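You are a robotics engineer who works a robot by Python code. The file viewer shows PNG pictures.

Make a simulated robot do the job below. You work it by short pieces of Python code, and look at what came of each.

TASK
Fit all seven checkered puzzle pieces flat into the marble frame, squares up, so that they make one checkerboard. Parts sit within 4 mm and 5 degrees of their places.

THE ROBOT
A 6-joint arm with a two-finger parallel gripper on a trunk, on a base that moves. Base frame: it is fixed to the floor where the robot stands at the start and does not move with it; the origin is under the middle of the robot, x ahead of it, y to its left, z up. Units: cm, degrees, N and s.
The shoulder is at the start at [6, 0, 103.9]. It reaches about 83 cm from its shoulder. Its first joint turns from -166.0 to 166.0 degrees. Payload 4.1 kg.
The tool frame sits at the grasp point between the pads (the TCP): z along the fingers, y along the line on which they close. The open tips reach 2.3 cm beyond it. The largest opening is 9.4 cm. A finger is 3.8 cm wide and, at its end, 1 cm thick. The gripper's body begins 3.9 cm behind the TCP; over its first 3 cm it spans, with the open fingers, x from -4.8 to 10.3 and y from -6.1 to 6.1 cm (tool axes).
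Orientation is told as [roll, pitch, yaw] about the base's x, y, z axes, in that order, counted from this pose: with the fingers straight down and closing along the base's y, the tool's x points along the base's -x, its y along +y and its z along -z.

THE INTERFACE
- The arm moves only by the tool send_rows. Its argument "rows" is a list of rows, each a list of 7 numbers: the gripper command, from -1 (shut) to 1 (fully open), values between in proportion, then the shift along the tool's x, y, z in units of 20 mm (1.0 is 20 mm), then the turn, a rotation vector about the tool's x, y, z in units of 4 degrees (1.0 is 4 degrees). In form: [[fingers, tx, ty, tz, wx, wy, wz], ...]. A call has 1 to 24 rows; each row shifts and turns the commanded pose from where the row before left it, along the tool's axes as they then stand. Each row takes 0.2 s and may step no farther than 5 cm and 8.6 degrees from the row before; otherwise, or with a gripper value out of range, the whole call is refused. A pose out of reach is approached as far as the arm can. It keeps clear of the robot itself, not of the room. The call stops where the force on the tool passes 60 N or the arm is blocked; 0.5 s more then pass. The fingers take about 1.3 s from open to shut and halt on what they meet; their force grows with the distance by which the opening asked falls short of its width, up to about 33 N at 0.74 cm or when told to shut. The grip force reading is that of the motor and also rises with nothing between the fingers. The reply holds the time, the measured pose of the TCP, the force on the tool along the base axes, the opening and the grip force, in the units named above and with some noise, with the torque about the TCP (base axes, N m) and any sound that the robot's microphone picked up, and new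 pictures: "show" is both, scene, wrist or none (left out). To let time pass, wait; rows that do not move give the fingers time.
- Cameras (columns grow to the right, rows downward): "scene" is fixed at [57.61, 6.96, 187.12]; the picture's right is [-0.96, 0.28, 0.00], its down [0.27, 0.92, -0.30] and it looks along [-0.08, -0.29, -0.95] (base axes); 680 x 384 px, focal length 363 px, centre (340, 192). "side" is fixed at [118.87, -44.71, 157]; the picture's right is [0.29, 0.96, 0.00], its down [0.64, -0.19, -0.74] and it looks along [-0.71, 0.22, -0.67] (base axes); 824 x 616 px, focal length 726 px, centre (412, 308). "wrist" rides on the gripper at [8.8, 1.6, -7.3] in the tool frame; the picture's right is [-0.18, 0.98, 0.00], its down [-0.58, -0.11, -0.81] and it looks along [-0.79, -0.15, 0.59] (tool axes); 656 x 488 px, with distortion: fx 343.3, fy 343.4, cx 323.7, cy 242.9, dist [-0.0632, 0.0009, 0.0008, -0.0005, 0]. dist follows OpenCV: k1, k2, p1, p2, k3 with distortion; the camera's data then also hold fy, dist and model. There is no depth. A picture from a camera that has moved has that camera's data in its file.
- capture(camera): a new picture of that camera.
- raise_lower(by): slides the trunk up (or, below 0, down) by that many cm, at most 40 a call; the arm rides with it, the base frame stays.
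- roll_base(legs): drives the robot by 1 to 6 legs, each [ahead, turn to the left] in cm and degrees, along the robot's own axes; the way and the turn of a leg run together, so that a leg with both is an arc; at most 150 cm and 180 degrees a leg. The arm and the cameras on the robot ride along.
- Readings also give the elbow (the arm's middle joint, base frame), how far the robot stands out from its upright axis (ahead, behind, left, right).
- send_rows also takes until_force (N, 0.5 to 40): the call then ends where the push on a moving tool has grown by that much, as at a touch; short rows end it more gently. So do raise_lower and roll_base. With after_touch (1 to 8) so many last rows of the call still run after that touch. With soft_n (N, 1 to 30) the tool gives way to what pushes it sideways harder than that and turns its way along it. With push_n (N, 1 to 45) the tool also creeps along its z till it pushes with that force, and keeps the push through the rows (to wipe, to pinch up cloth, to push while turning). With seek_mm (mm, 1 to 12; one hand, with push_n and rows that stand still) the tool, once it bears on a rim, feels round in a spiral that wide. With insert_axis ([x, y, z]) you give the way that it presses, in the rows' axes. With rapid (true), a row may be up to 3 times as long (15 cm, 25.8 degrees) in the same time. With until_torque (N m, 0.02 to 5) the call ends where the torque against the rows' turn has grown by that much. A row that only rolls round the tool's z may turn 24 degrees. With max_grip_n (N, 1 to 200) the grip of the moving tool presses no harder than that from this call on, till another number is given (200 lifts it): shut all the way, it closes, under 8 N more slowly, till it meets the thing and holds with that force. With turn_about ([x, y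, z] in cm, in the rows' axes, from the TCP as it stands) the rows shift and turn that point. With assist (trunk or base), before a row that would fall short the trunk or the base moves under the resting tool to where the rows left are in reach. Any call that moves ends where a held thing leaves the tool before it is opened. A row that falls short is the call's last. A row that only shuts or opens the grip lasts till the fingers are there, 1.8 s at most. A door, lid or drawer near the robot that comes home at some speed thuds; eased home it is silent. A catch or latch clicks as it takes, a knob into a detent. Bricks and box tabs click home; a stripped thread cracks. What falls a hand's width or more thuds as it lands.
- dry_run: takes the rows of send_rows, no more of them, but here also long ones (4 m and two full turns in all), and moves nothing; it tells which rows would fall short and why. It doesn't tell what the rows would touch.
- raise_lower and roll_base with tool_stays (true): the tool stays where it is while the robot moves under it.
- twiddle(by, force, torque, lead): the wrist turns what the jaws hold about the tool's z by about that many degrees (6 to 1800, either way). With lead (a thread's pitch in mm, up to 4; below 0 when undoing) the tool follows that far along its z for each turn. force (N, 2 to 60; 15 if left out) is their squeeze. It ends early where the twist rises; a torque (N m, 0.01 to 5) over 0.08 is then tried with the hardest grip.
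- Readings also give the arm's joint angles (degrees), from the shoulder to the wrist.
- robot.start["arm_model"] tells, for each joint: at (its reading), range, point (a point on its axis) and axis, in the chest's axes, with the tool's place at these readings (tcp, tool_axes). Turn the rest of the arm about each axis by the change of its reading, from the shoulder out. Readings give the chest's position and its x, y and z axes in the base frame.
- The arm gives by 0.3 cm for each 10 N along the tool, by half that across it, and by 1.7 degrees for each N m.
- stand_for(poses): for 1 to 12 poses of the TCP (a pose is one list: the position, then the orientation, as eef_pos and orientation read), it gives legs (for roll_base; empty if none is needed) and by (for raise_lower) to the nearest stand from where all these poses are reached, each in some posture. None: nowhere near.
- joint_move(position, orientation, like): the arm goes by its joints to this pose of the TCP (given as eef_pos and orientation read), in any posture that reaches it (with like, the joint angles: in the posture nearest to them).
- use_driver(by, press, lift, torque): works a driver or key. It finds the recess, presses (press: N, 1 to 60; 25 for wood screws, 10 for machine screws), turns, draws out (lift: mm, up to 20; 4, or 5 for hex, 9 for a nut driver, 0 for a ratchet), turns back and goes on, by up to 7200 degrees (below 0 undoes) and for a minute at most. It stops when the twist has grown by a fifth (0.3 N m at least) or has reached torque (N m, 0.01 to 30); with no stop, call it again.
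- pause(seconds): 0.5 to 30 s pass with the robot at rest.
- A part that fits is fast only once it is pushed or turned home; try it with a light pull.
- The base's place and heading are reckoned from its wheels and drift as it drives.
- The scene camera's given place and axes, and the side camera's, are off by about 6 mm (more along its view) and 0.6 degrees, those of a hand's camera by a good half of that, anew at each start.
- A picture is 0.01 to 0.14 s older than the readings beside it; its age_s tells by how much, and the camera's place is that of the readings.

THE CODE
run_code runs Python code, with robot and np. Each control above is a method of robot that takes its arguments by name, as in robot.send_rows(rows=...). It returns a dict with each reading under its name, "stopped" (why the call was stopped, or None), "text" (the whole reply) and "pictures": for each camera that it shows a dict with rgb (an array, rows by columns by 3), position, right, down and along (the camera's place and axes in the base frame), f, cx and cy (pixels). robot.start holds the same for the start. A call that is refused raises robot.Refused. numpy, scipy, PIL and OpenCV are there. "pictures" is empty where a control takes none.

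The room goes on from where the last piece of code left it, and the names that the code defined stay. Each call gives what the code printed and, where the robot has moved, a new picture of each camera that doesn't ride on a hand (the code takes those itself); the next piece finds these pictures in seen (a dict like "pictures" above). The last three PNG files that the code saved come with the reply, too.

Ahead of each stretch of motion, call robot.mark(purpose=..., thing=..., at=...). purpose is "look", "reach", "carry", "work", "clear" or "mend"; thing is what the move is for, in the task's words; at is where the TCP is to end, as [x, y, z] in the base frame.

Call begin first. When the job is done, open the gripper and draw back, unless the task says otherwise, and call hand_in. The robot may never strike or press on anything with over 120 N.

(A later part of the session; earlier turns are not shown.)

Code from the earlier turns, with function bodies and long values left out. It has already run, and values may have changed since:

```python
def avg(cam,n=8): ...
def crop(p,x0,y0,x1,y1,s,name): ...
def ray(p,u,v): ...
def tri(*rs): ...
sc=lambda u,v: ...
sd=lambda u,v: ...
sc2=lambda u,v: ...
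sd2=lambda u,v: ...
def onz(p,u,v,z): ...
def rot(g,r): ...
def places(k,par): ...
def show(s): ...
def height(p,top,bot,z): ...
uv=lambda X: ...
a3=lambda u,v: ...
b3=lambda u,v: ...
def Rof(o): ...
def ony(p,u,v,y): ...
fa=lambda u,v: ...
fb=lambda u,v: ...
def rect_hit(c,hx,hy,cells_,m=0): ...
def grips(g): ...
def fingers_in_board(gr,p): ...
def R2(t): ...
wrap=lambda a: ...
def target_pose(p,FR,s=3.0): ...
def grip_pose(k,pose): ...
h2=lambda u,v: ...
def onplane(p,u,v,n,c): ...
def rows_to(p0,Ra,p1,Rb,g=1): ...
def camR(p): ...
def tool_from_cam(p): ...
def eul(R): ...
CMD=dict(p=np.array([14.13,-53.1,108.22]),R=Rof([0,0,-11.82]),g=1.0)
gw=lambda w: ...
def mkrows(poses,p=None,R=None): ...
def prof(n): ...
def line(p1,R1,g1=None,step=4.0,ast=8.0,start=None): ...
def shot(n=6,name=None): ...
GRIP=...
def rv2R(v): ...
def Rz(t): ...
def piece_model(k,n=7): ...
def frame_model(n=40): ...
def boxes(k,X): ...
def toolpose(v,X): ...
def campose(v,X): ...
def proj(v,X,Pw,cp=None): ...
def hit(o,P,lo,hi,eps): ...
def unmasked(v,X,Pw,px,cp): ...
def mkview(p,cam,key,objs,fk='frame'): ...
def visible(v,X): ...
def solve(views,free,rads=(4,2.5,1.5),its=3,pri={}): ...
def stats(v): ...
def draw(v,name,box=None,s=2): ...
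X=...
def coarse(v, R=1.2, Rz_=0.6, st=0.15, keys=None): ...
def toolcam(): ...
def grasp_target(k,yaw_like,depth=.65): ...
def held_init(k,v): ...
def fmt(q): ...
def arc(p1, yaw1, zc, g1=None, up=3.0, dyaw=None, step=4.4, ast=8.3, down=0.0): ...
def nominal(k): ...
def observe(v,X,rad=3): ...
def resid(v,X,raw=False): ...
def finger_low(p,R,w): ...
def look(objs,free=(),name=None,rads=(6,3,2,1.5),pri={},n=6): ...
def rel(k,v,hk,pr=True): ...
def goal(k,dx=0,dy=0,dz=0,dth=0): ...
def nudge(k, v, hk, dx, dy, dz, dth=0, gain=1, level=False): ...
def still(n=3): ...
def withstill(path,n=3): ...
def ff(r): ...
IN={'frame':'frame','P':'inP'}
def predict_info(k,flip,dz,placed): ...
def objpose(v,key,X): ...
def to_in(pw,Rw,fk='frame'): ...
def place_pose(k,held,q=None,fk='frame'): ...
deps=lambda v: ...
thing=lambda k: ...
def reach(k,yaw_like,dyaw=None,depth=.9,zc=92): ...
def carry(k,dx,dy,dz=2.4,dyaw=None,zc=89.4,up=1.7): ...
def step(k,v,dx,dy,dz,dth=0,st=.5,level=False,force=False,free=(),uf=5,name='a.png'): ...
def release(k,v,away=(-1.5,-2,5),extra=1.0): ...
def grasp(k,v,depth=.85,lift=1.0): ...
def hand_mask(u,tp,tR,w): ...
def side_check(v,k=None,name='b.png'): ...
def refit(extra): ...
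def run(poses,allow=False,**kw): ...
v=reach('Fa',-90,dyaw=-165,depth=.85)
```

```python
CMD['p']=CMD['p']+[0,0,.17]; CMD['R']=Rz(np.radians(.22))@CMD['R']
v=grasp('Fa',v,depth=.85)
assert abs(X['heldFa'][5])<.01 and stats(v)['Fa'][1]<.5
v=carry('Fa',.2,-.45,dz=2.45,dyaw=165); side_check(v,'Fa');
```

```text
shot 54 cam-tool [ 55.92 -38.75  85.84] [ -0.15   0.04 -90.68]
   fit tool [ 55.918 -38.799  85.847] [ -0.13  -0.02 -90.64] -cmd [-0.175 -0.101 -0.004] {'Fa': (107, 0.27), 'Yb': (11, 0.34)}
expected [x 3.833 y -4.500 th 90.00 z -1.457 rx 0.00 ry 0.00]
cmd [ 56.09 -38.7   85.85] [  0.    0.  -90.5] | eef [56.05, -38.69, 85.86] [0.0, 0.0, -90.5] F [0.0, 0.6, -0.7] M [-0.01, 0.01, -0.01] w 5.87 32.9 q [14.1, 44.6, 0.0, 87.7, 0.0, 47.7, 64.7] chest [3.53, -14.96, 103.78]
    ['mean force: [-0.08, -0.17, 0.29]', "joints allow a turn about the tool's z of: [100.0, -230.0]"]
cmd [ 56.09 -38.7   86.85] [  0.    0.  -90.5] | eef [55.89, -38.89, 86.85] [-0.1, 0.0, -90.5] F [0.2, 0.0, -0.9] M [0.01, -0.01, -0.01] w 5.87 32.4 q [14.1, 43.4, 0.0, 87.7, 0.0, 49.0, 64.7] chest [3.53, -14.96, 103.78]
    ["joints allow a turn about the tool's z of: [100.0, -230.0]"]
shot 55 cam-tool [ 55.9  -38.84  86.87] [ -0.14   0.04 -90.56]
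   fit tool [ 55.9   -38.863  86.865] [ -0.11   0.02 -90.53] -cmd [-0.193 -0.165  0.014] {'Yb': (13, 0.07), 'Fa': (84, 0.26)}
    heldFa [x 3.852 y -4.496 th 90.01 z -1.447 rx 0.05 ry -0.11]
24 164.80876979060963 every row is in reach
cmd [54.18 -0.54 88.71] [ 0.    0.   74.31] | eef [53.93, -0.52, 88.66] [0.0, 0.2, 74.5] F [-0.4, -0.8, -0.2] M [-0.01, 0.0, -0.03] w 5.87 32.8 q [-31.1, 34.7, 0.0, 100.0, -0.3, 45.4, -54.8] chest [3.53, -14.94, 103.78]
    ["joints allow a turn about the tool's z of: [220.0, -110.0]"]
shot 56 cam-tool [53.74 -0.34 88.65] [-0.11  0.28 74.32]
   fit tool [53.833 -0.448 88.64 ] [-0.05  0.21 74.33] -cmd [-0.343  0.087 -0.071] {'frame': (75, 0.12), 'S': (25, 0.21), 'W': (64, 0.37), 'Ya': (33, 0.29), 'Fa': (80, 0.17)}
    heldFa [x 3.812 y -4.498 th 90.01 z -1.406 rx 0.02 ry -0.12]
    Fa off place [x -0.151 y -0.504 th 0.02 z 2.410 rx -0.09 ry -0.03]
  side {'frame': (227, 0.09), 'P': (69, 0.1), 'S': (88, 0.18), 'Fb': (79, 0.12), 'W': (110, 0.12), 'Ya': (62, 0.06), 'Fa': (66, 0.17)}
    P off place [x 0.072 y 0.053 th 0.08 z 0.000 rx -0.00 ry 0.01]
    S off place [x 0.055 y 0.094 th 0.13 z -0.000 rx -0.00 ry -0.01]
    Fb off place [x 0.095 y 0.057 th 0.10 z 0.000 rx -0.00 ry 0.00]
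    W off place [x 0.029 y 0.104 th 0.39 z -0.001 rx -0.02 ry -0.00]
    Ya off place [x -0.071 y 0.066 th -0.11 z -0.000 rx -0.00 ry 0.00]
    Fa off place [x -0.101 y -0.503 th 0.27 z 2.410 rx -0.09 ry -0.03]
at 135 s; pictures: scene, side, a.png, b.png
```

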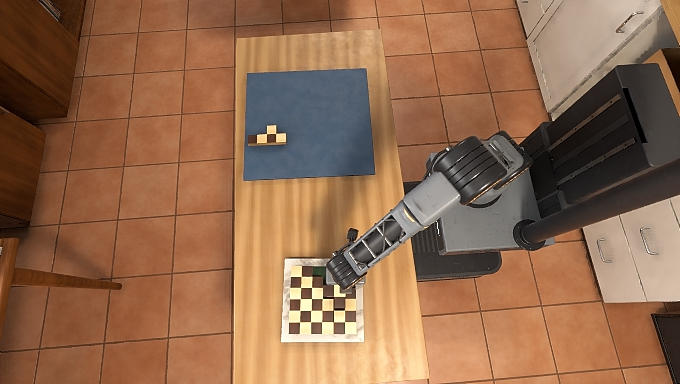

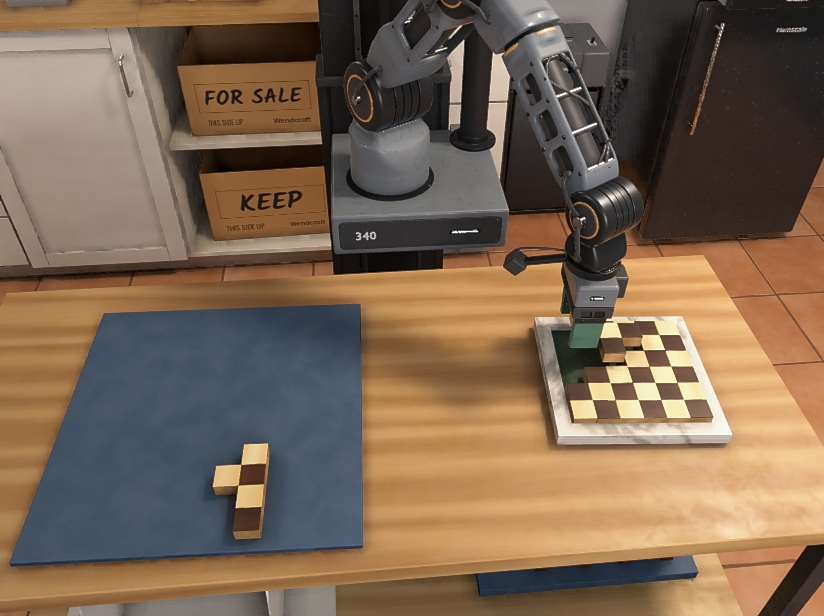

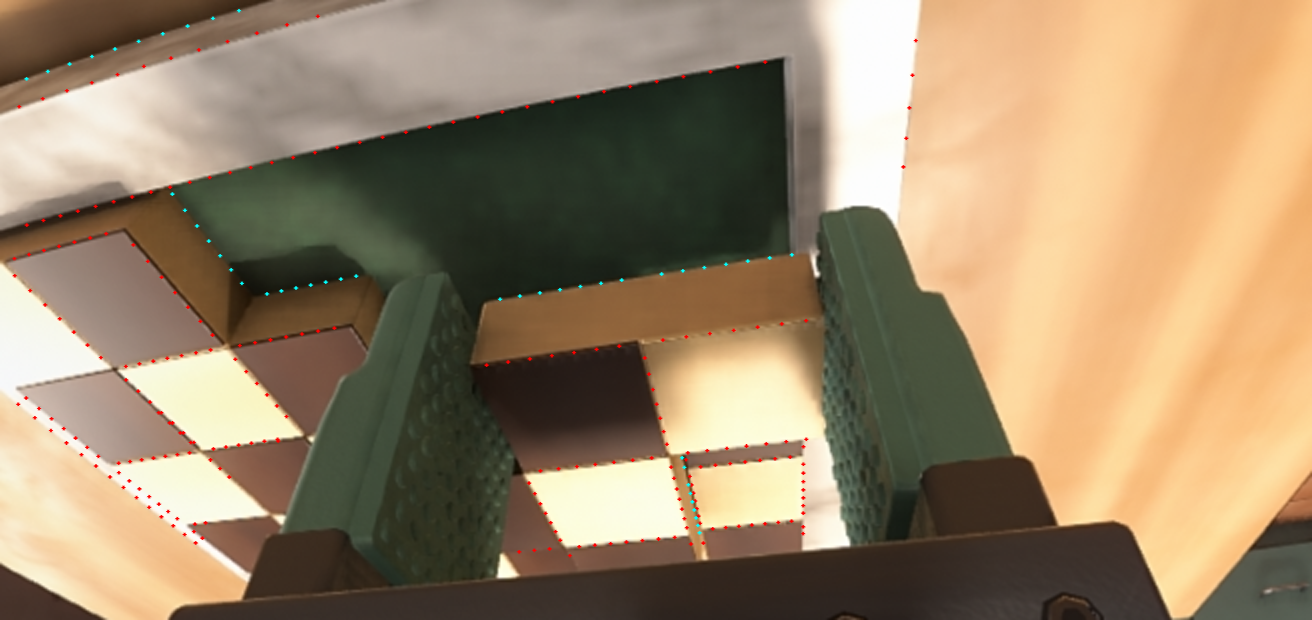

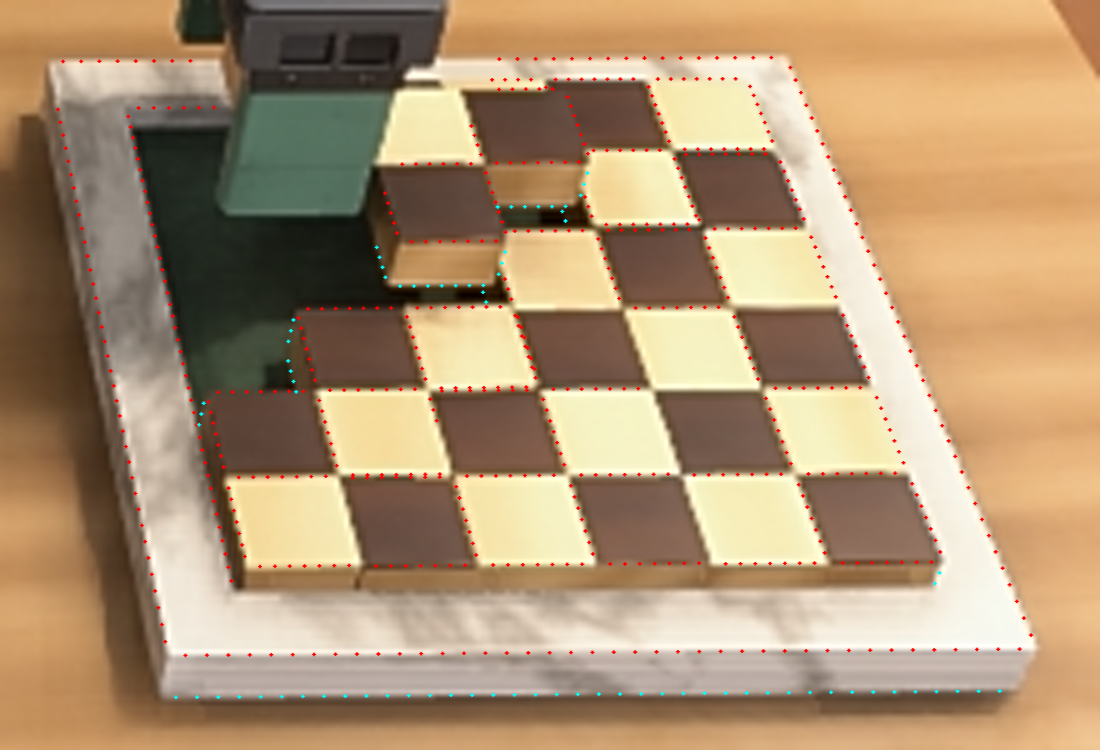

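```python
v=step('Fa',v,-.12,-.4,1.95,dth=None,st=.25,uf=3); side_check(v,'Fa');
```

```text
cmd [54.23 -0.44 88.25] [ 0.    0.   74.31] | eef [54.12, -0.58, 88.17] [0.0, 0.3, 74.2] F [0.9, 0.3, -0.2] M [-0.03, 0.0, -0.01] w 5.87 32.7 q [-31.0, 35.4, 0.0, 99.7, -0.2, 44.9, -54.8] chest [3.53, -14.95, 103.78]
    ["joints allow a turn about the tool's z of: [220.0, -110.0]"]
    force in frame axes [ 0.79  0.53 -0.2 ]
shot 57 cam-tool [54.   -0.57 88.29] [-0.17  0.19 74.09]
   fit tool [53.991 -0.502 88.179] [-0.08  0.21 74.16] -cmd [-0.242 -0.059 -0.072] {'frame': (82, 0.14), 'S': (22, 0.43), 'Fb': (5, 0.08), 'W': (64, 0.38), 'Ya': (34, 0.24), 'Fa': (84, 0.18)}
    Fa off place [x 0.026 y -0.518 th -0.14 z 1.949 rx -0.09 ry -0.05]
  side {'frame': (224, 0.1), 'P': (66, 0.1), 'S': (90, 0.18), 'Fb': (74, 0.1), 'W': (111, 0.12), 'Ya': (61, 0.06), 'Fa': (69, 0.17)}
    P off place [x 0.073 y 0.055 th 0.04 z 0.000 rx -0.00 ry 0.01]
    S off place [x 0.055 y 0.093 th 0.12 z -0.000 rx -0.00 ry -0.01]
    Fb off place [x 0.100 y 0.060 th 0.09 z 0.000 rx -0.00 ry 0.00]
    W off place [x 0.032 y 0.104 th 0.36 z -0.001 rx -0.02 ry -0.00]
    Ya off place [x -0.071 y 0.065 th -0.11 z -0.000 rx -0.00 ry 0.00]
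    Fa off place [x 0.036 y -0.496 th 0.30 z 1.949 rx -0.09 ry -0.05]
at 136 s; pictures: scene, side, a.png, b.png
```

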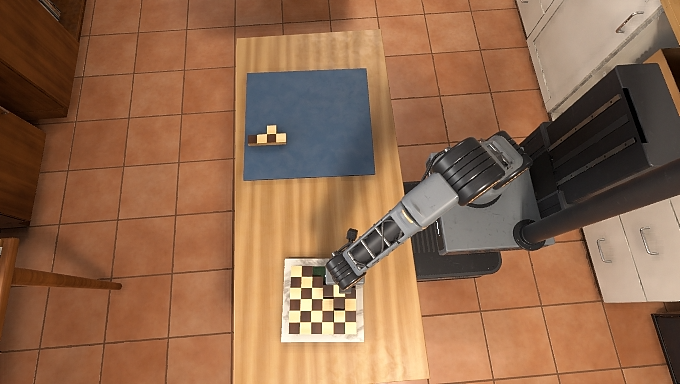

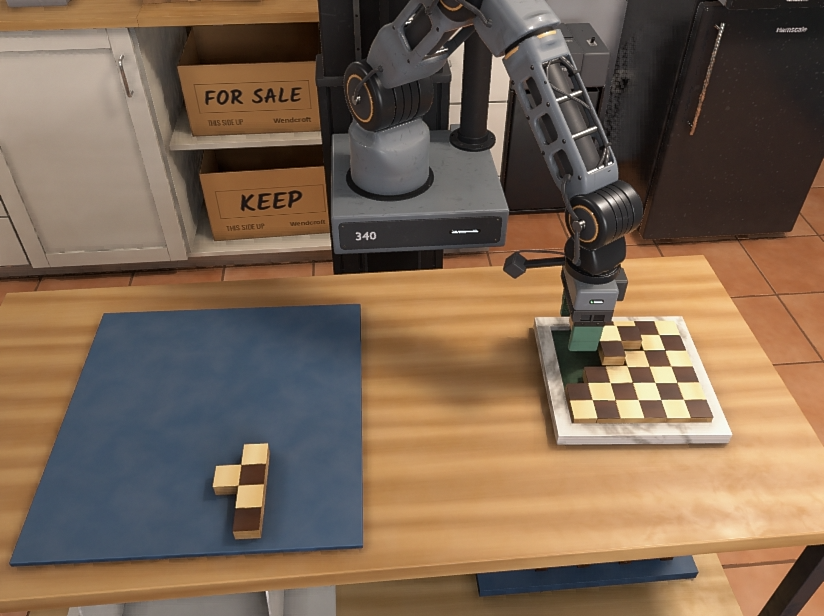

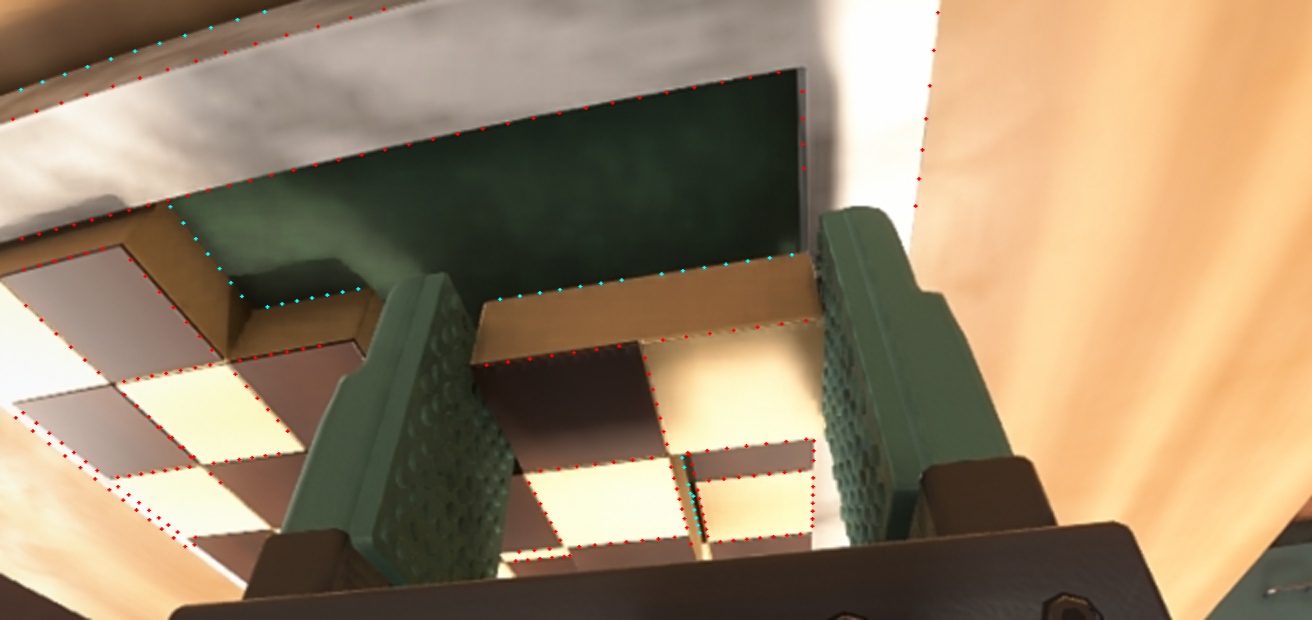

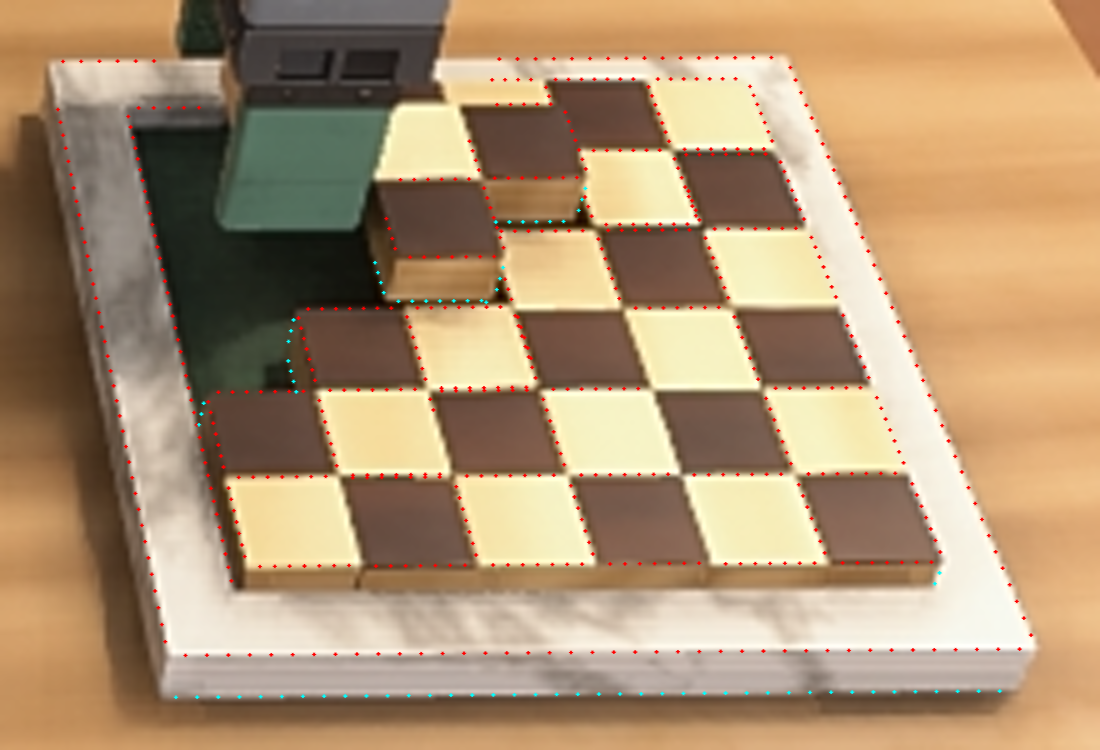

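```python
def sink(k,v,dx,dy,dz,dth=None,st=.2,uf=3,name='a.png',force=False):
    hk='held'+k; p,R=nudge(k,v,hk,dx,dy,dz,dth); z0=CMD['p'][2]; n=max(2,int(np.ceil((z0-.08-p[2])/st))+1)
    path=[(np.r_[p[:2],z],R,CMD['g']) for z in np.linspace(z0-.08,p[2],n)]
    r=run(withstill(path) if force else path,until_force=uf,allow=True); ff(r)
    v=look(dict(IN,**{k:hk}),[],name); v['e']=rel(k,v,hk); v['stop']=r['stopped']; return v
v=sink('Fa',v,-.04,None,1.1)
```

```text
cmd [54.17 -0.43 87.4 ] [ 0.    0.   74.31] | eef [54.01, -0.65, 87.32] [0.0, 0.3, 74.2] F [0.3, 0.4, -1.1] M [0.0, 0.01, 0.0] w 5.87 32.6 q [-31.0, 36.2, 0.0, 100.0, -0.2, 43.8, -54.9] chest [3.54, -14.95, 103.78]
    ["joints allow a turn about the tool's z of: [220.0, -110.0]"]
    force in frame axes [ 0.18  0.47 -1.1 ]
shot 58 cam-tool [53.85 -0.56 87.28] [-0.05  0.17 74.12]
   fit tool [53.917 -0.555 87.322] [-0.04  0.22 74.14] -cmd [-0.253 -0.129 -0.08 ] {'frame': (84, 0.18), 'S': (20, 0.32), 'W': (57, 0.43), 'Ya': (25, 0.34), 'Fa': (74, 0.15)}
    Fa off place [x -0.031 y -0.589 th -0.16 z 1.091 rx -0.10 ry -0.02]
at 137 s; pictures: scene, side, a.png
```

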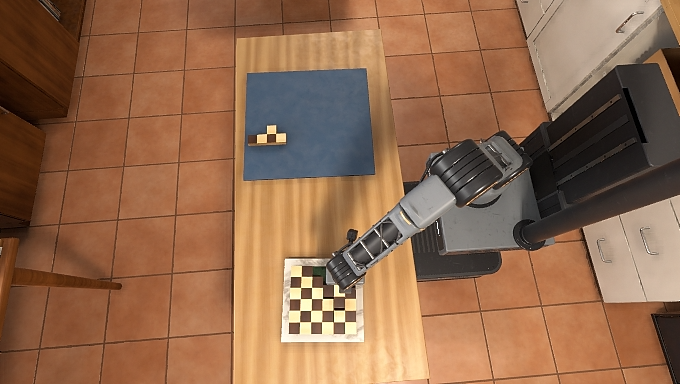

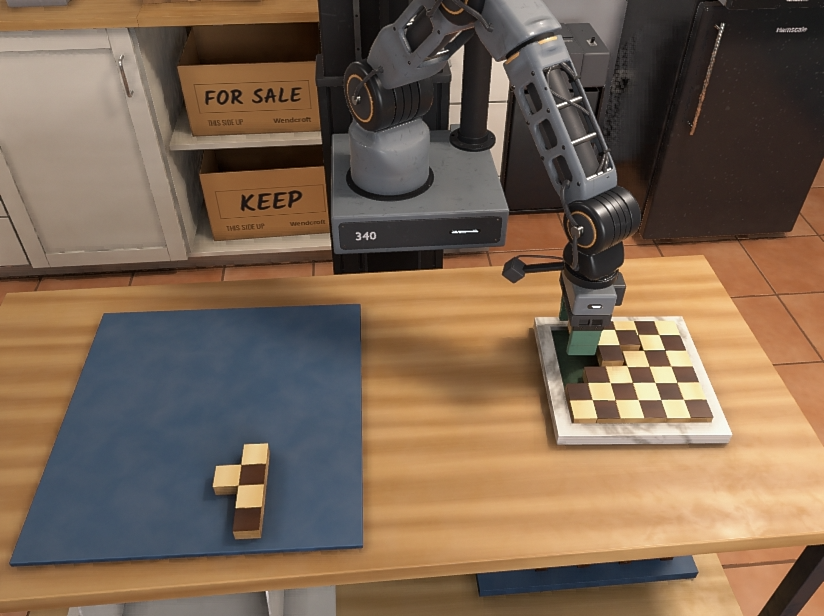

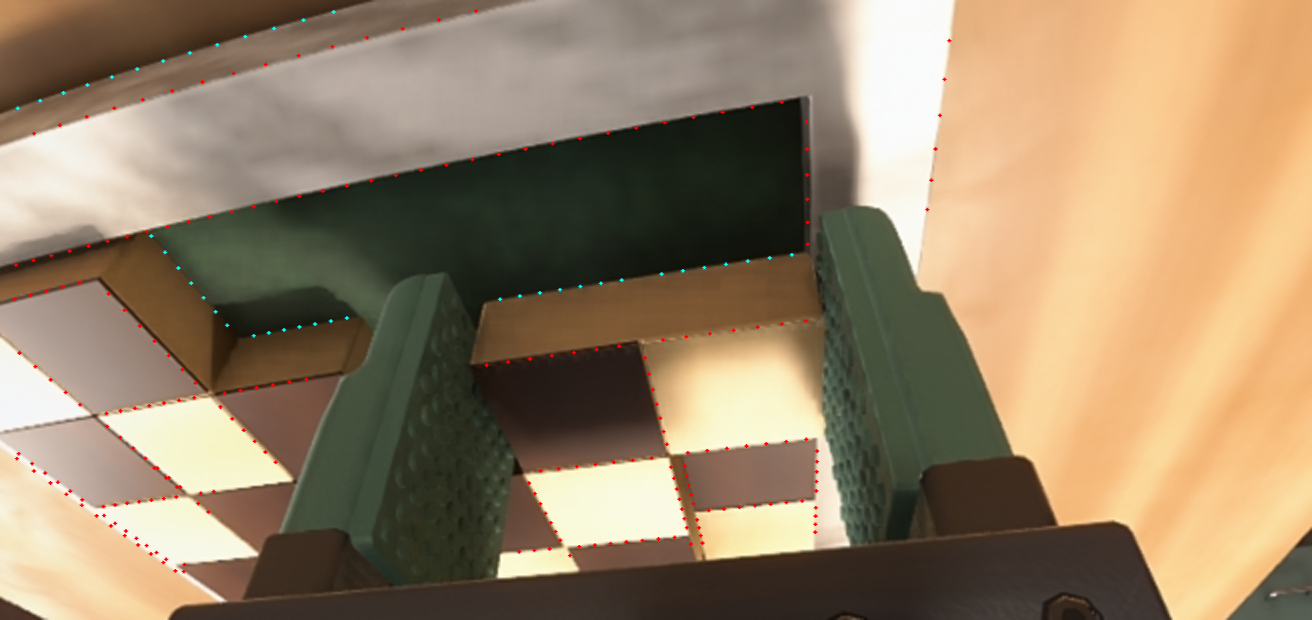

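```python
v=sink('Fa',v,.04,None,.35,name='c.png')
assert not v['stop']
v=step('Fa',v,.02,.03,.16,dth=None,st=.2,force=True); side_check(v,'Fa');
```

```text
cmd [54.24 -0.44 86.66] [ 0.    0.   74.31] | eef [54.08, -0.49, 86.72] [0.0, 0.3, 74.2] F [-0.4, 0.5, -0.3] M [0.0, 0.01, 0.01] w 5.87 33.0 q [-31.1, 37.3, 0.0, 99.6, -0.2, 43.2, -54.8] chest [3.54, -14.95, 103.78]
    ["joints allow a turn about the tool's z of: [220.0, -110.0]"]
    force in frame axes [-0.52  0.37 -0.3 ]
shot 59 cam-tool [54.1  -0.39 86.59] [-0.08  0.2  74.29]
   fit tool [54.082 -0.432 86.644] [-0.03  0.23 74.16] -cmd [-0.156  0.013 -0.017] {'frame': (74, 0.19), 'S': (26, 0.58), 'W': (52, 0.4), 'Ya': (23, 0.27), 'Fa': (75, 0.15)}
    Fa off place [x 0.093 y -0.426 th -0.14 z 0.412 rx -0.12 ry -0.00]
cmd [54.29  0.01 86.41] [ 0.    0.   74.31] | eef [54.29, -0.08, 86.3] [0.0, 0.3, 74.2] F [0.3, -0.2, -0.9] M [-0.04, -0.02, 0.0] w 5.87 33.0 q [-31.4, 38.0, 0.0, 99.1, -0.2, 43.0, -54.4] chest [3.53, -14.95, 103.78]
    ['mean force: [0.01, -0.21, -0.84]', "joints allow a turn about the tool's z of: [220.0, -110.0]"]
    force in frame axes [ 0.07 -0.2  -0.84]
shot 60 cam-tool [54.21  0.01 86.32] [-0.07  0.15 74.2 ]
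   fit tool [54.181 -0.08  86.328] [-0.04  0.2  74.15] -cmd [-0.11  -0.095 -0.082] {'frame': (58, 0.16), 'S': (25, 0.27), 'W': (52, 0.46), 'Ya': (20, 0.09), 'Fa': (75, 0.16)}
    Fa off place [x 0.095 y -0.061 th -0.16 z 0.098 rx -0.08 ry -0.01]
  side {'frame': (221, 0.09), 'P': (66, 0.1), 'S': (97, 0.15), 'Fb': (72, 0.12), 'W': (98, 0.09), 'Ya': (68, 0.06), 'Fa': (49, 0.33)}
    P off place [x 0.073 y 0.054 th 0.04 z 0.000 rx -0.00 ry 0.01]
    S off place [x 0.060 y 0.089 th 0.09 z -0.000 rx -0.00 ry -0.01]
    Fb off place [x 0.098 y 0.057 th 0.09 z 0.000 rx -0.00 ry 0.00]
    W off place [x 0.063 y 0.102 th -0.00 z -0.001 rx -0.01 ry -0.00]
    Ya off place [x -0.076 y 0.063 th -0.19 z -0.000 rx -0.00 ry 0.00]
    Fa off place [x 0.108 y 0.048 th -0.17 z 0.098 rx -0.08 ry -0.01]
at 140 s; pictures: scene, side, c.png, a.png, b.png
```

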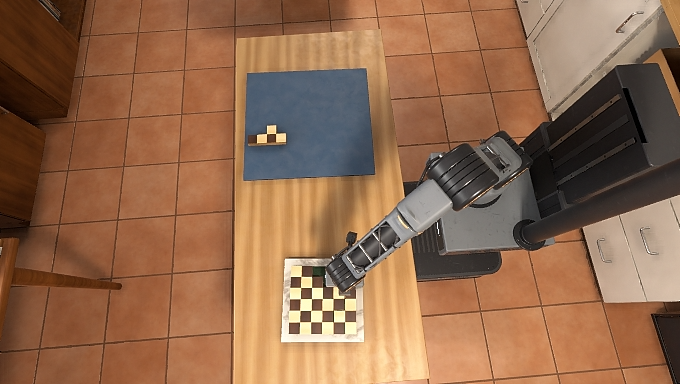

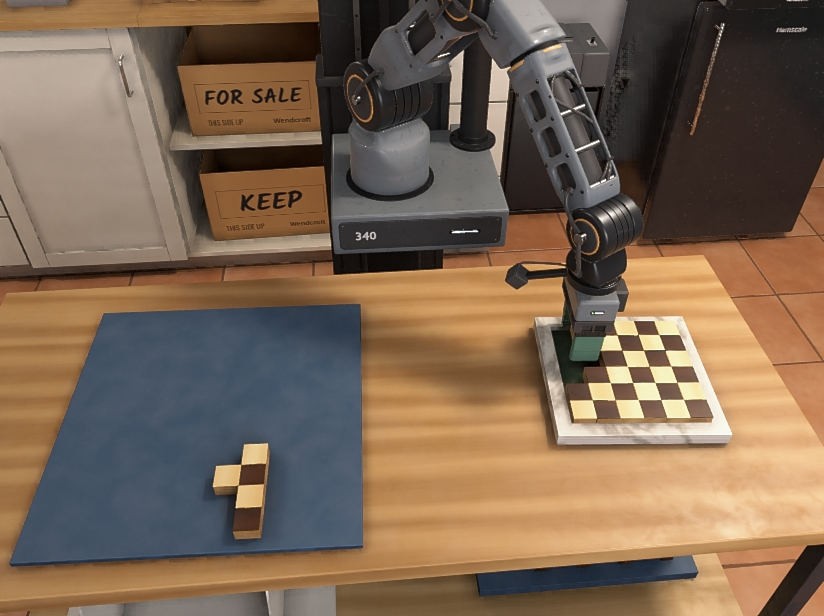

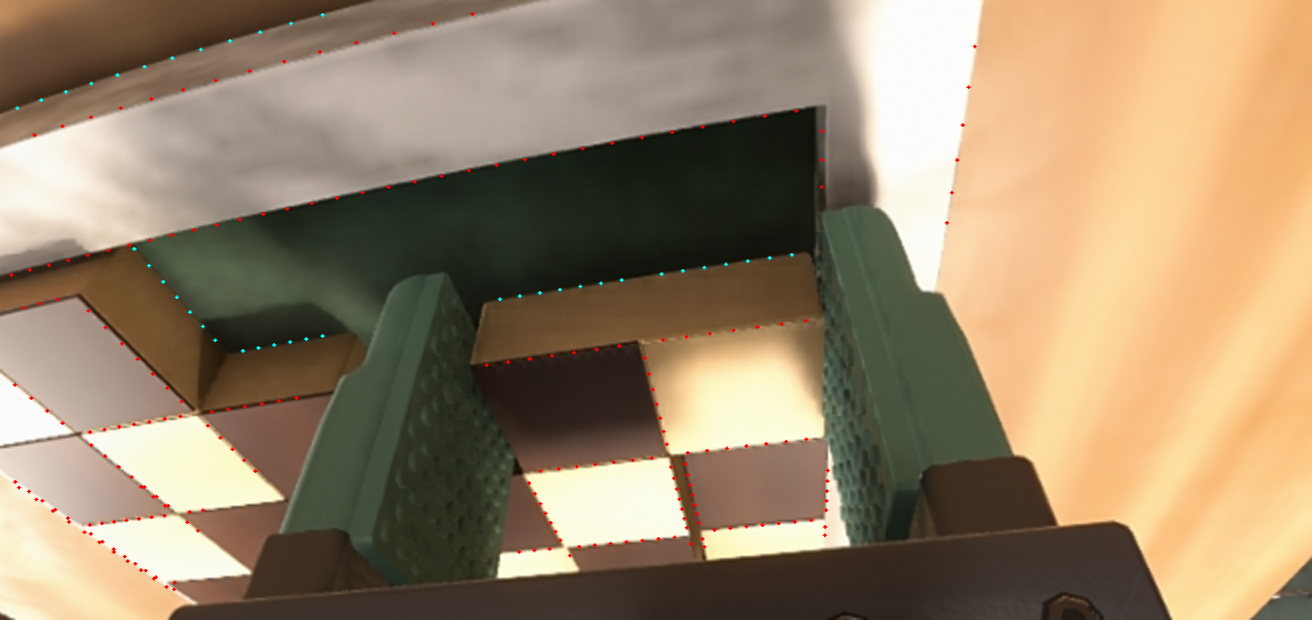

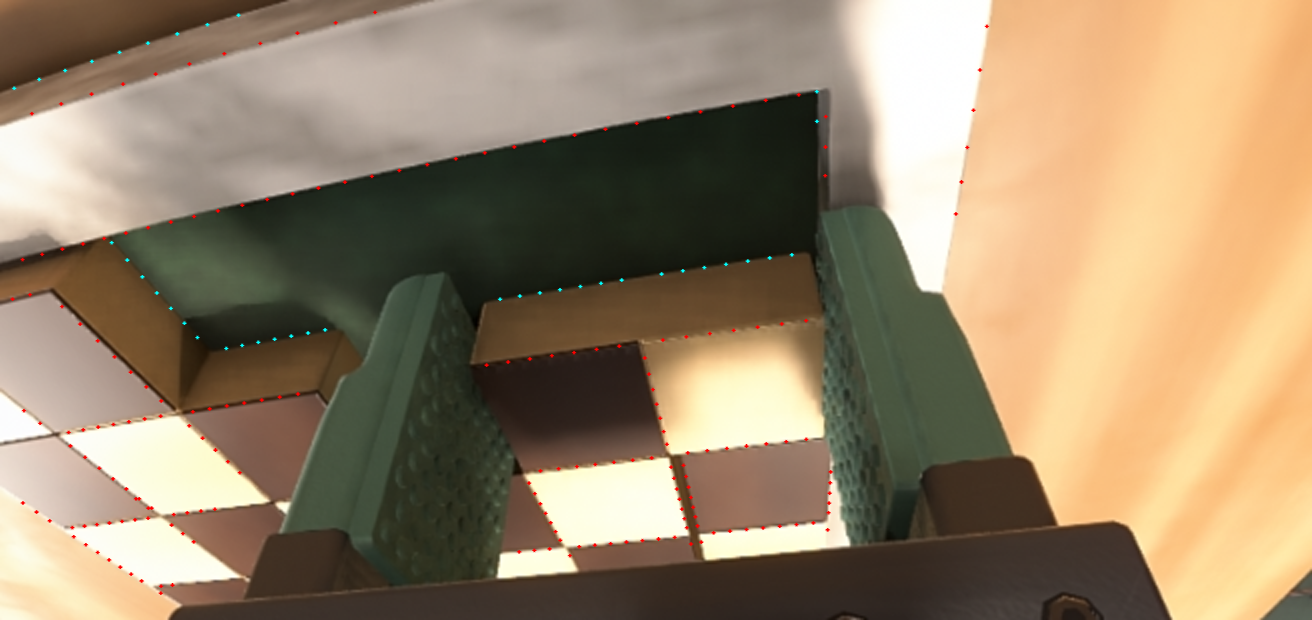

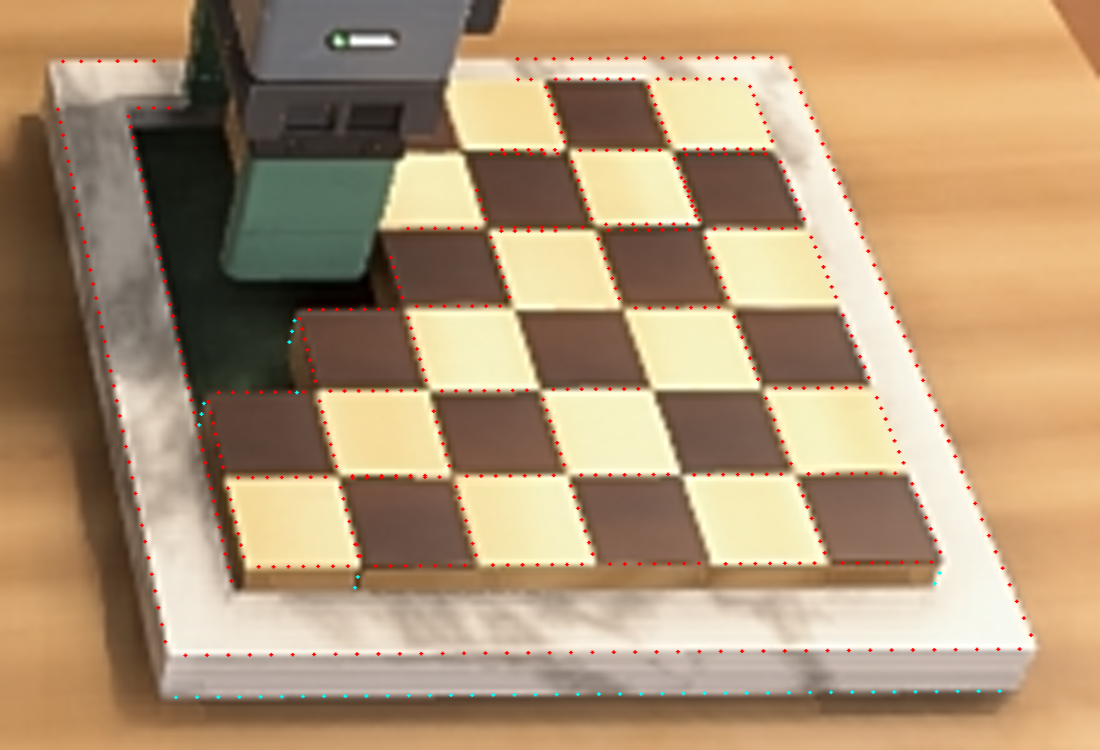

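```python
X['inW']=goal('W',.055,.1,0,.03)
v=step('Fa',v,-.07,.08,None,dth=None,st=.12,force=True); side_check(v,'Fa');
```

```text
cmd [54.17  0.19 86.41] [ 0.    0.   74.31] | eef [54.13, 0.11, 86.47] [-0.1, 0.3, 74.2] F [-1.3, -0.2, -0.2] M [-0.02, 0.01, -0.02] w 5.87 32.6 q [-31.7, 38.0, 0.0, 99.0, -0.2, 43.1, -54.1] chest [3.53, -14.95, 103.78]
    ['mean force: [0.07, -0.03, -0.37]', "joints allow a turn about the tool's z of: [220.0, -110.0]"]
    force in frame axes [ 0.08 -0.01 -0.37]
shot 61 cam-tool [54.09  0.11 86.27] [-0.13  0.2  74.15]
   fit tool [54.123  0.111 86.363] [-0.08  0.2  74.1 ] -cmd [-0.048 -0.084 -0.046] {'frame': (55, 0.23), 'S': (26, 0.28), 'Fb': (2, 0.14), 'W': (41, 0.56), 'Ya': (24, 0.17), 'Fa': (75, 0.14)}
    Fa off place [x -0.010 y 0.106 th -0.21 z 0.134 rx -0.09 ry -0.05]
  side {'frame': (221, 0.09), 'P': (66, 0.1), 'S': (82, 0.1), 'Fb': (76, 0.14), 'W': (103, 0.08), 'Ya': (63, 0.06), 'Fa': (46, 0.23)}
    P off place [x 0.072 y 0.054 th 0.04 z 0.000 rx -0.00 ry 0.01]
    S off place [x 0.059 y 0.105 th -0.19 z -0.000 rx -0.00 ry -0.01]
    Fb off place [x 0.090 y 0.061 th 0.05 z 0.000 rx -0.00 ry 0.00]
    W off place [x 0.059 y 0.103 th -0.02 z 0.000 rx 0.00 ry 0.00]
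    Ya off place [x -0.075 y 0.066 th -0.16 z -0.000 rx -0.00 ry 0.00]
    Fa off place [x 0.038 y 0.109 th 0.05 z 0.134 rx -0.09 ry -0.05]
at 141 s; pictures: scene, side, a.png, b.png
```

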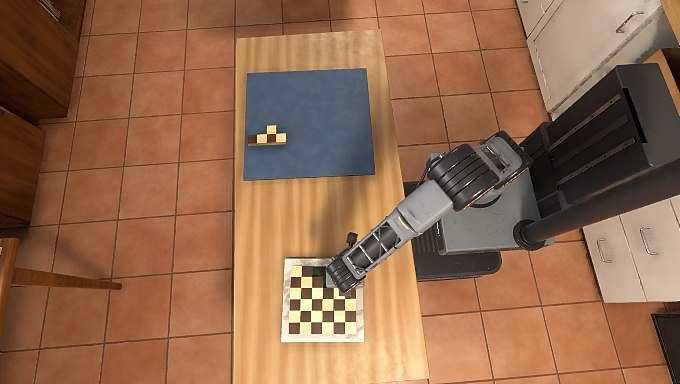

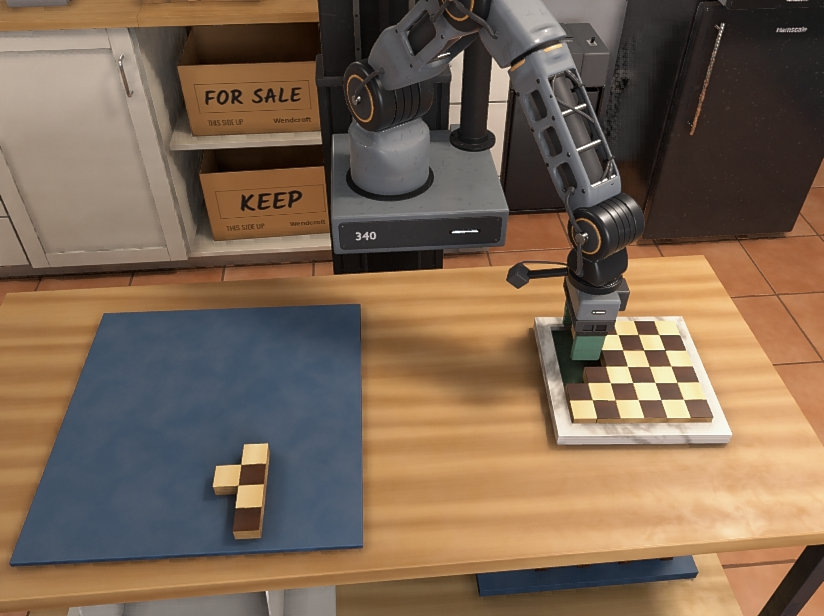

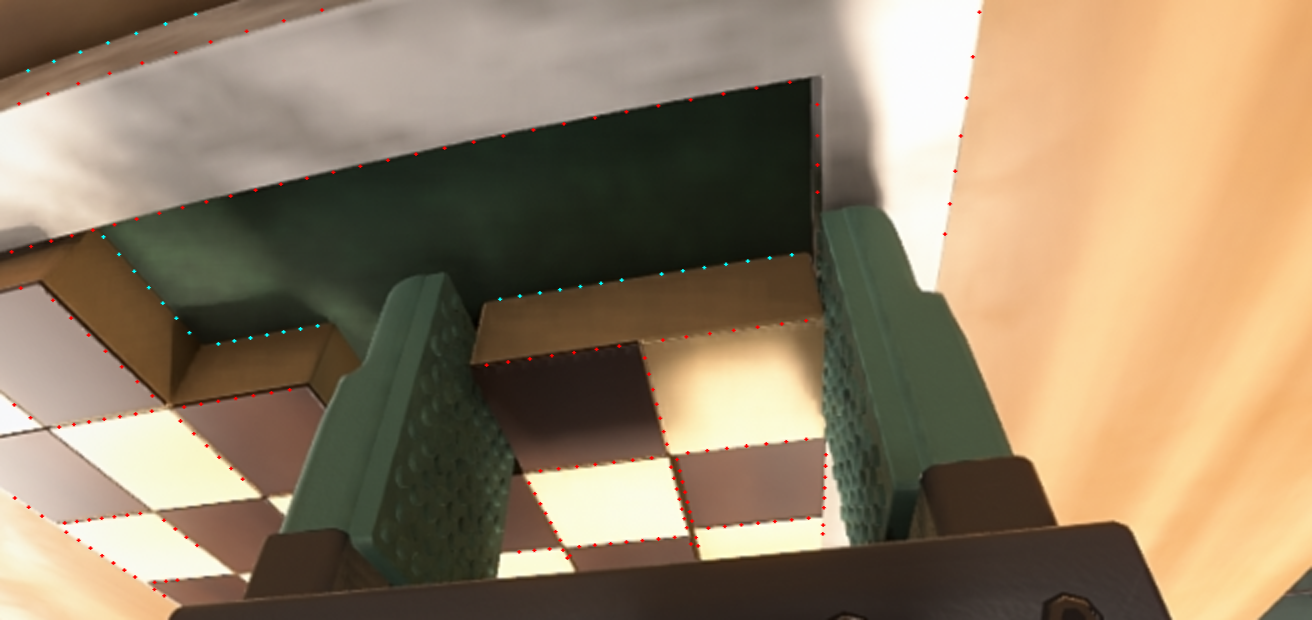

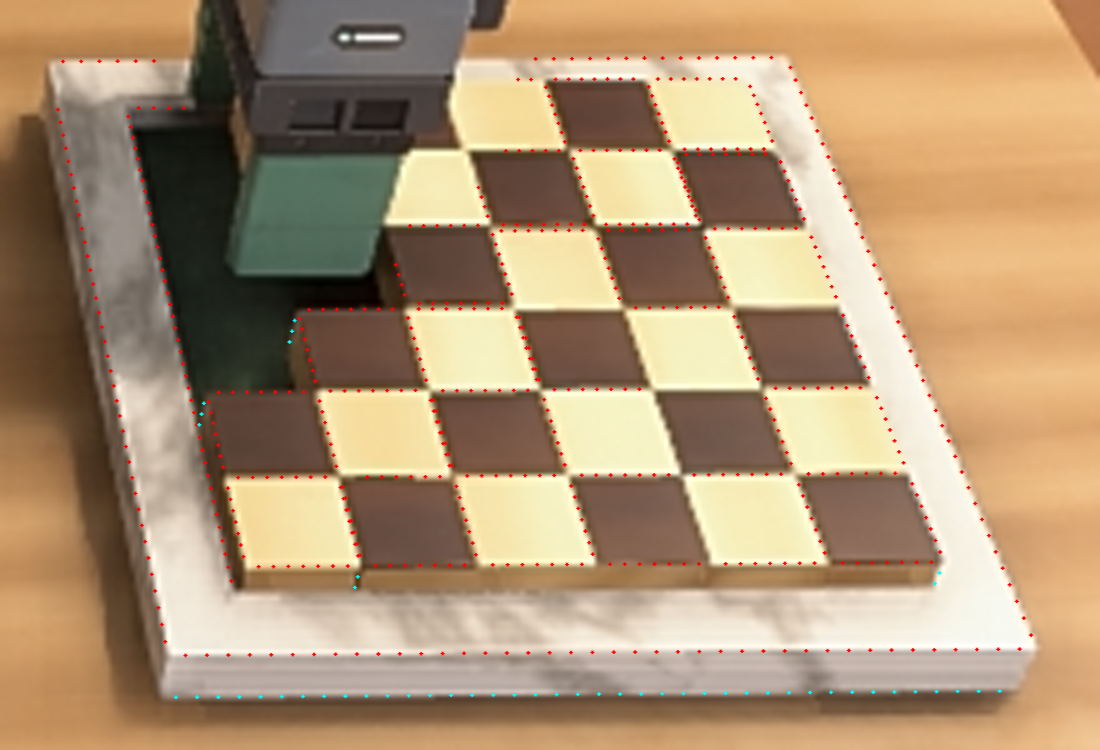

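```python
p,R=nudge('Fa',v,'heldFa',-.07,.095,.1,None); run([(p,R,-1)])
v=look(dict(IN,Fa='heldFa'),n=2); rel('Fa',v,'heldFa')
v=release('Fa',v,away=(2,-4,6)); side_check(v);
```

```text
cmd [54.11  0.2  86.38] [ 0.    0.   74.31] | eef [54.04, 0.04, 86.37] [-0.1, 0.1, 74.1] F [1.5, -0.9, 0.0] M [0.01, -0.03, -0.08] w 5.87 32.6 q [-31.7, 37.9, 0.0, 99.3, -0.3, 42.9, -54.0] chest [3.54, -14.96, 103.78]
    ["joints allow a turn about the tool's z of: [220.0, -110.0]"]
shot 62 cam-tool [53.99  0.06 86.28] [-0.26  0.08 74.13]
   fit tool [54.037  0.138 86.317] [-0.16  0.1  74.05] -cmd [-0.073 -0.062 -0.059] {'frame': (54, 0.18), 'S': (26, 0.32), 'Fb': (2, 0.17), 'W': (41, 0.5), 'Ya': (25, 0.16), 'Fa': (75, 0.15)}
    Fa off place [x -0.095 y 0.110 th -0.25 z 0.095 rx 0.01 ry -0.13]
cmd [56.11 -3.8  92.38] [ 0.    0.   74.31] | eef [56.0, -4.0, 92.3] [0.0, 0.0, 74.6] F [-0.2, 0.4, 0.9] M [0.0, 0.04, 0.0] w 6.94 0.1 q [-26.4, 32.1, 0.0, 96.9, -0.1, 50.9, -60.0] chest [3.52, -14.94, 103.78]
    ["joints allow a turn about the tool's z of: [230.0, -110.0]"]
shot 63 cam-tool [55.65 -3.95 92.15] [-0.15  0.06 74.75]
   fit tool [55.838 -3.946 92.252] [-0.1   0.05 74.67] -cmd [-0.271 -0.146 -0.124] {'frame': (138, 0.08), 'P': (13, 0.03), 'S': (18, 0.03), 'Fb': (35, 0.1), 'W': (73, 0.31), 'Ya': (46, 0.1), 'Fa': (100, 0.31)}
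    inP [x 7.554 y 7.552 th 180.07 z 0.000 rx -0.01 ry 0.00]
    inS [x 7.539 y 1.602 th 179.99 z 0.000 rx -0.00 ry -0.01]
    inFb [x -4.395 y 7.565 th 0.05 z 0.000 rx -0.00 ry 0.00]
    inW [x 7.549 y -7.392 th 89.94 z -0.000 rx -0.00 ry 0.00]
    inYa [x -7.572 y -1.424 th -0.21 z 0.000 rx -0.00 ry 0.00]
    inFa [x -1.576 y -1.385 th 180.07 z 0.000 rx -0.00 ry -0.00]
    P off place [x 0.055 y 0.049 th 0.07 z 0.000 rx -0.01 ry 0.00]
    S off place [x 0.038 y 0.102 th -0.01 z -0.000 rx -0.00 ry -0.01]
    Fb off place [x 0.107 y 0.068 th 0.05 z 0.000 rx -0.00 ry 0.00]
    W off place [x 0.051 y 0.112 th -0.06 z -0.000 rx -0.00 ry 0.00]
    Ya off place [x -0.054 y 0.073 th -0.21 z -0.000 rx -0.00 ry 0.00]
    Fa off place [x -0.075 y 0.111 th 0.07 z -0.000 rx -0.00 ry -0.00]
  side {'frame': (217, 0.09), 'P': (66, 0.09), 'S': (91, 0.1), 'Fb': (77, 0.11), 'W': (96, 0.11), 'Ya': (90, 0.08), 'Fa': (74, 0.29)}
    P off place [x 0.073 y 0.055 th 0.04 z 0.001 rx -0.00 ry 0.01]
    S off place [x 0.058 y 0.108 th -0.28 z -0.000 rx 0.00 ry -0.01]
    Fb off place [x 0.095 y 0.072 th 0.26 z 0.000 rx -0.00 ry 0.00]
    W off place [x 0.065 y 0.106 th -0.12 z -0.000 rx -0.00 ry 0.00]
    Ya off place [x -0.071 y 0.067 th -0.11 z -0.000 rx -0.00 ry 0.00]
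    Fa off place [x 0.005 y 0.088 th 0.26 z 0.000 rx -0.00 ry -0.00]
at 144 s; pictures: scene, side, a.png, b.png
```

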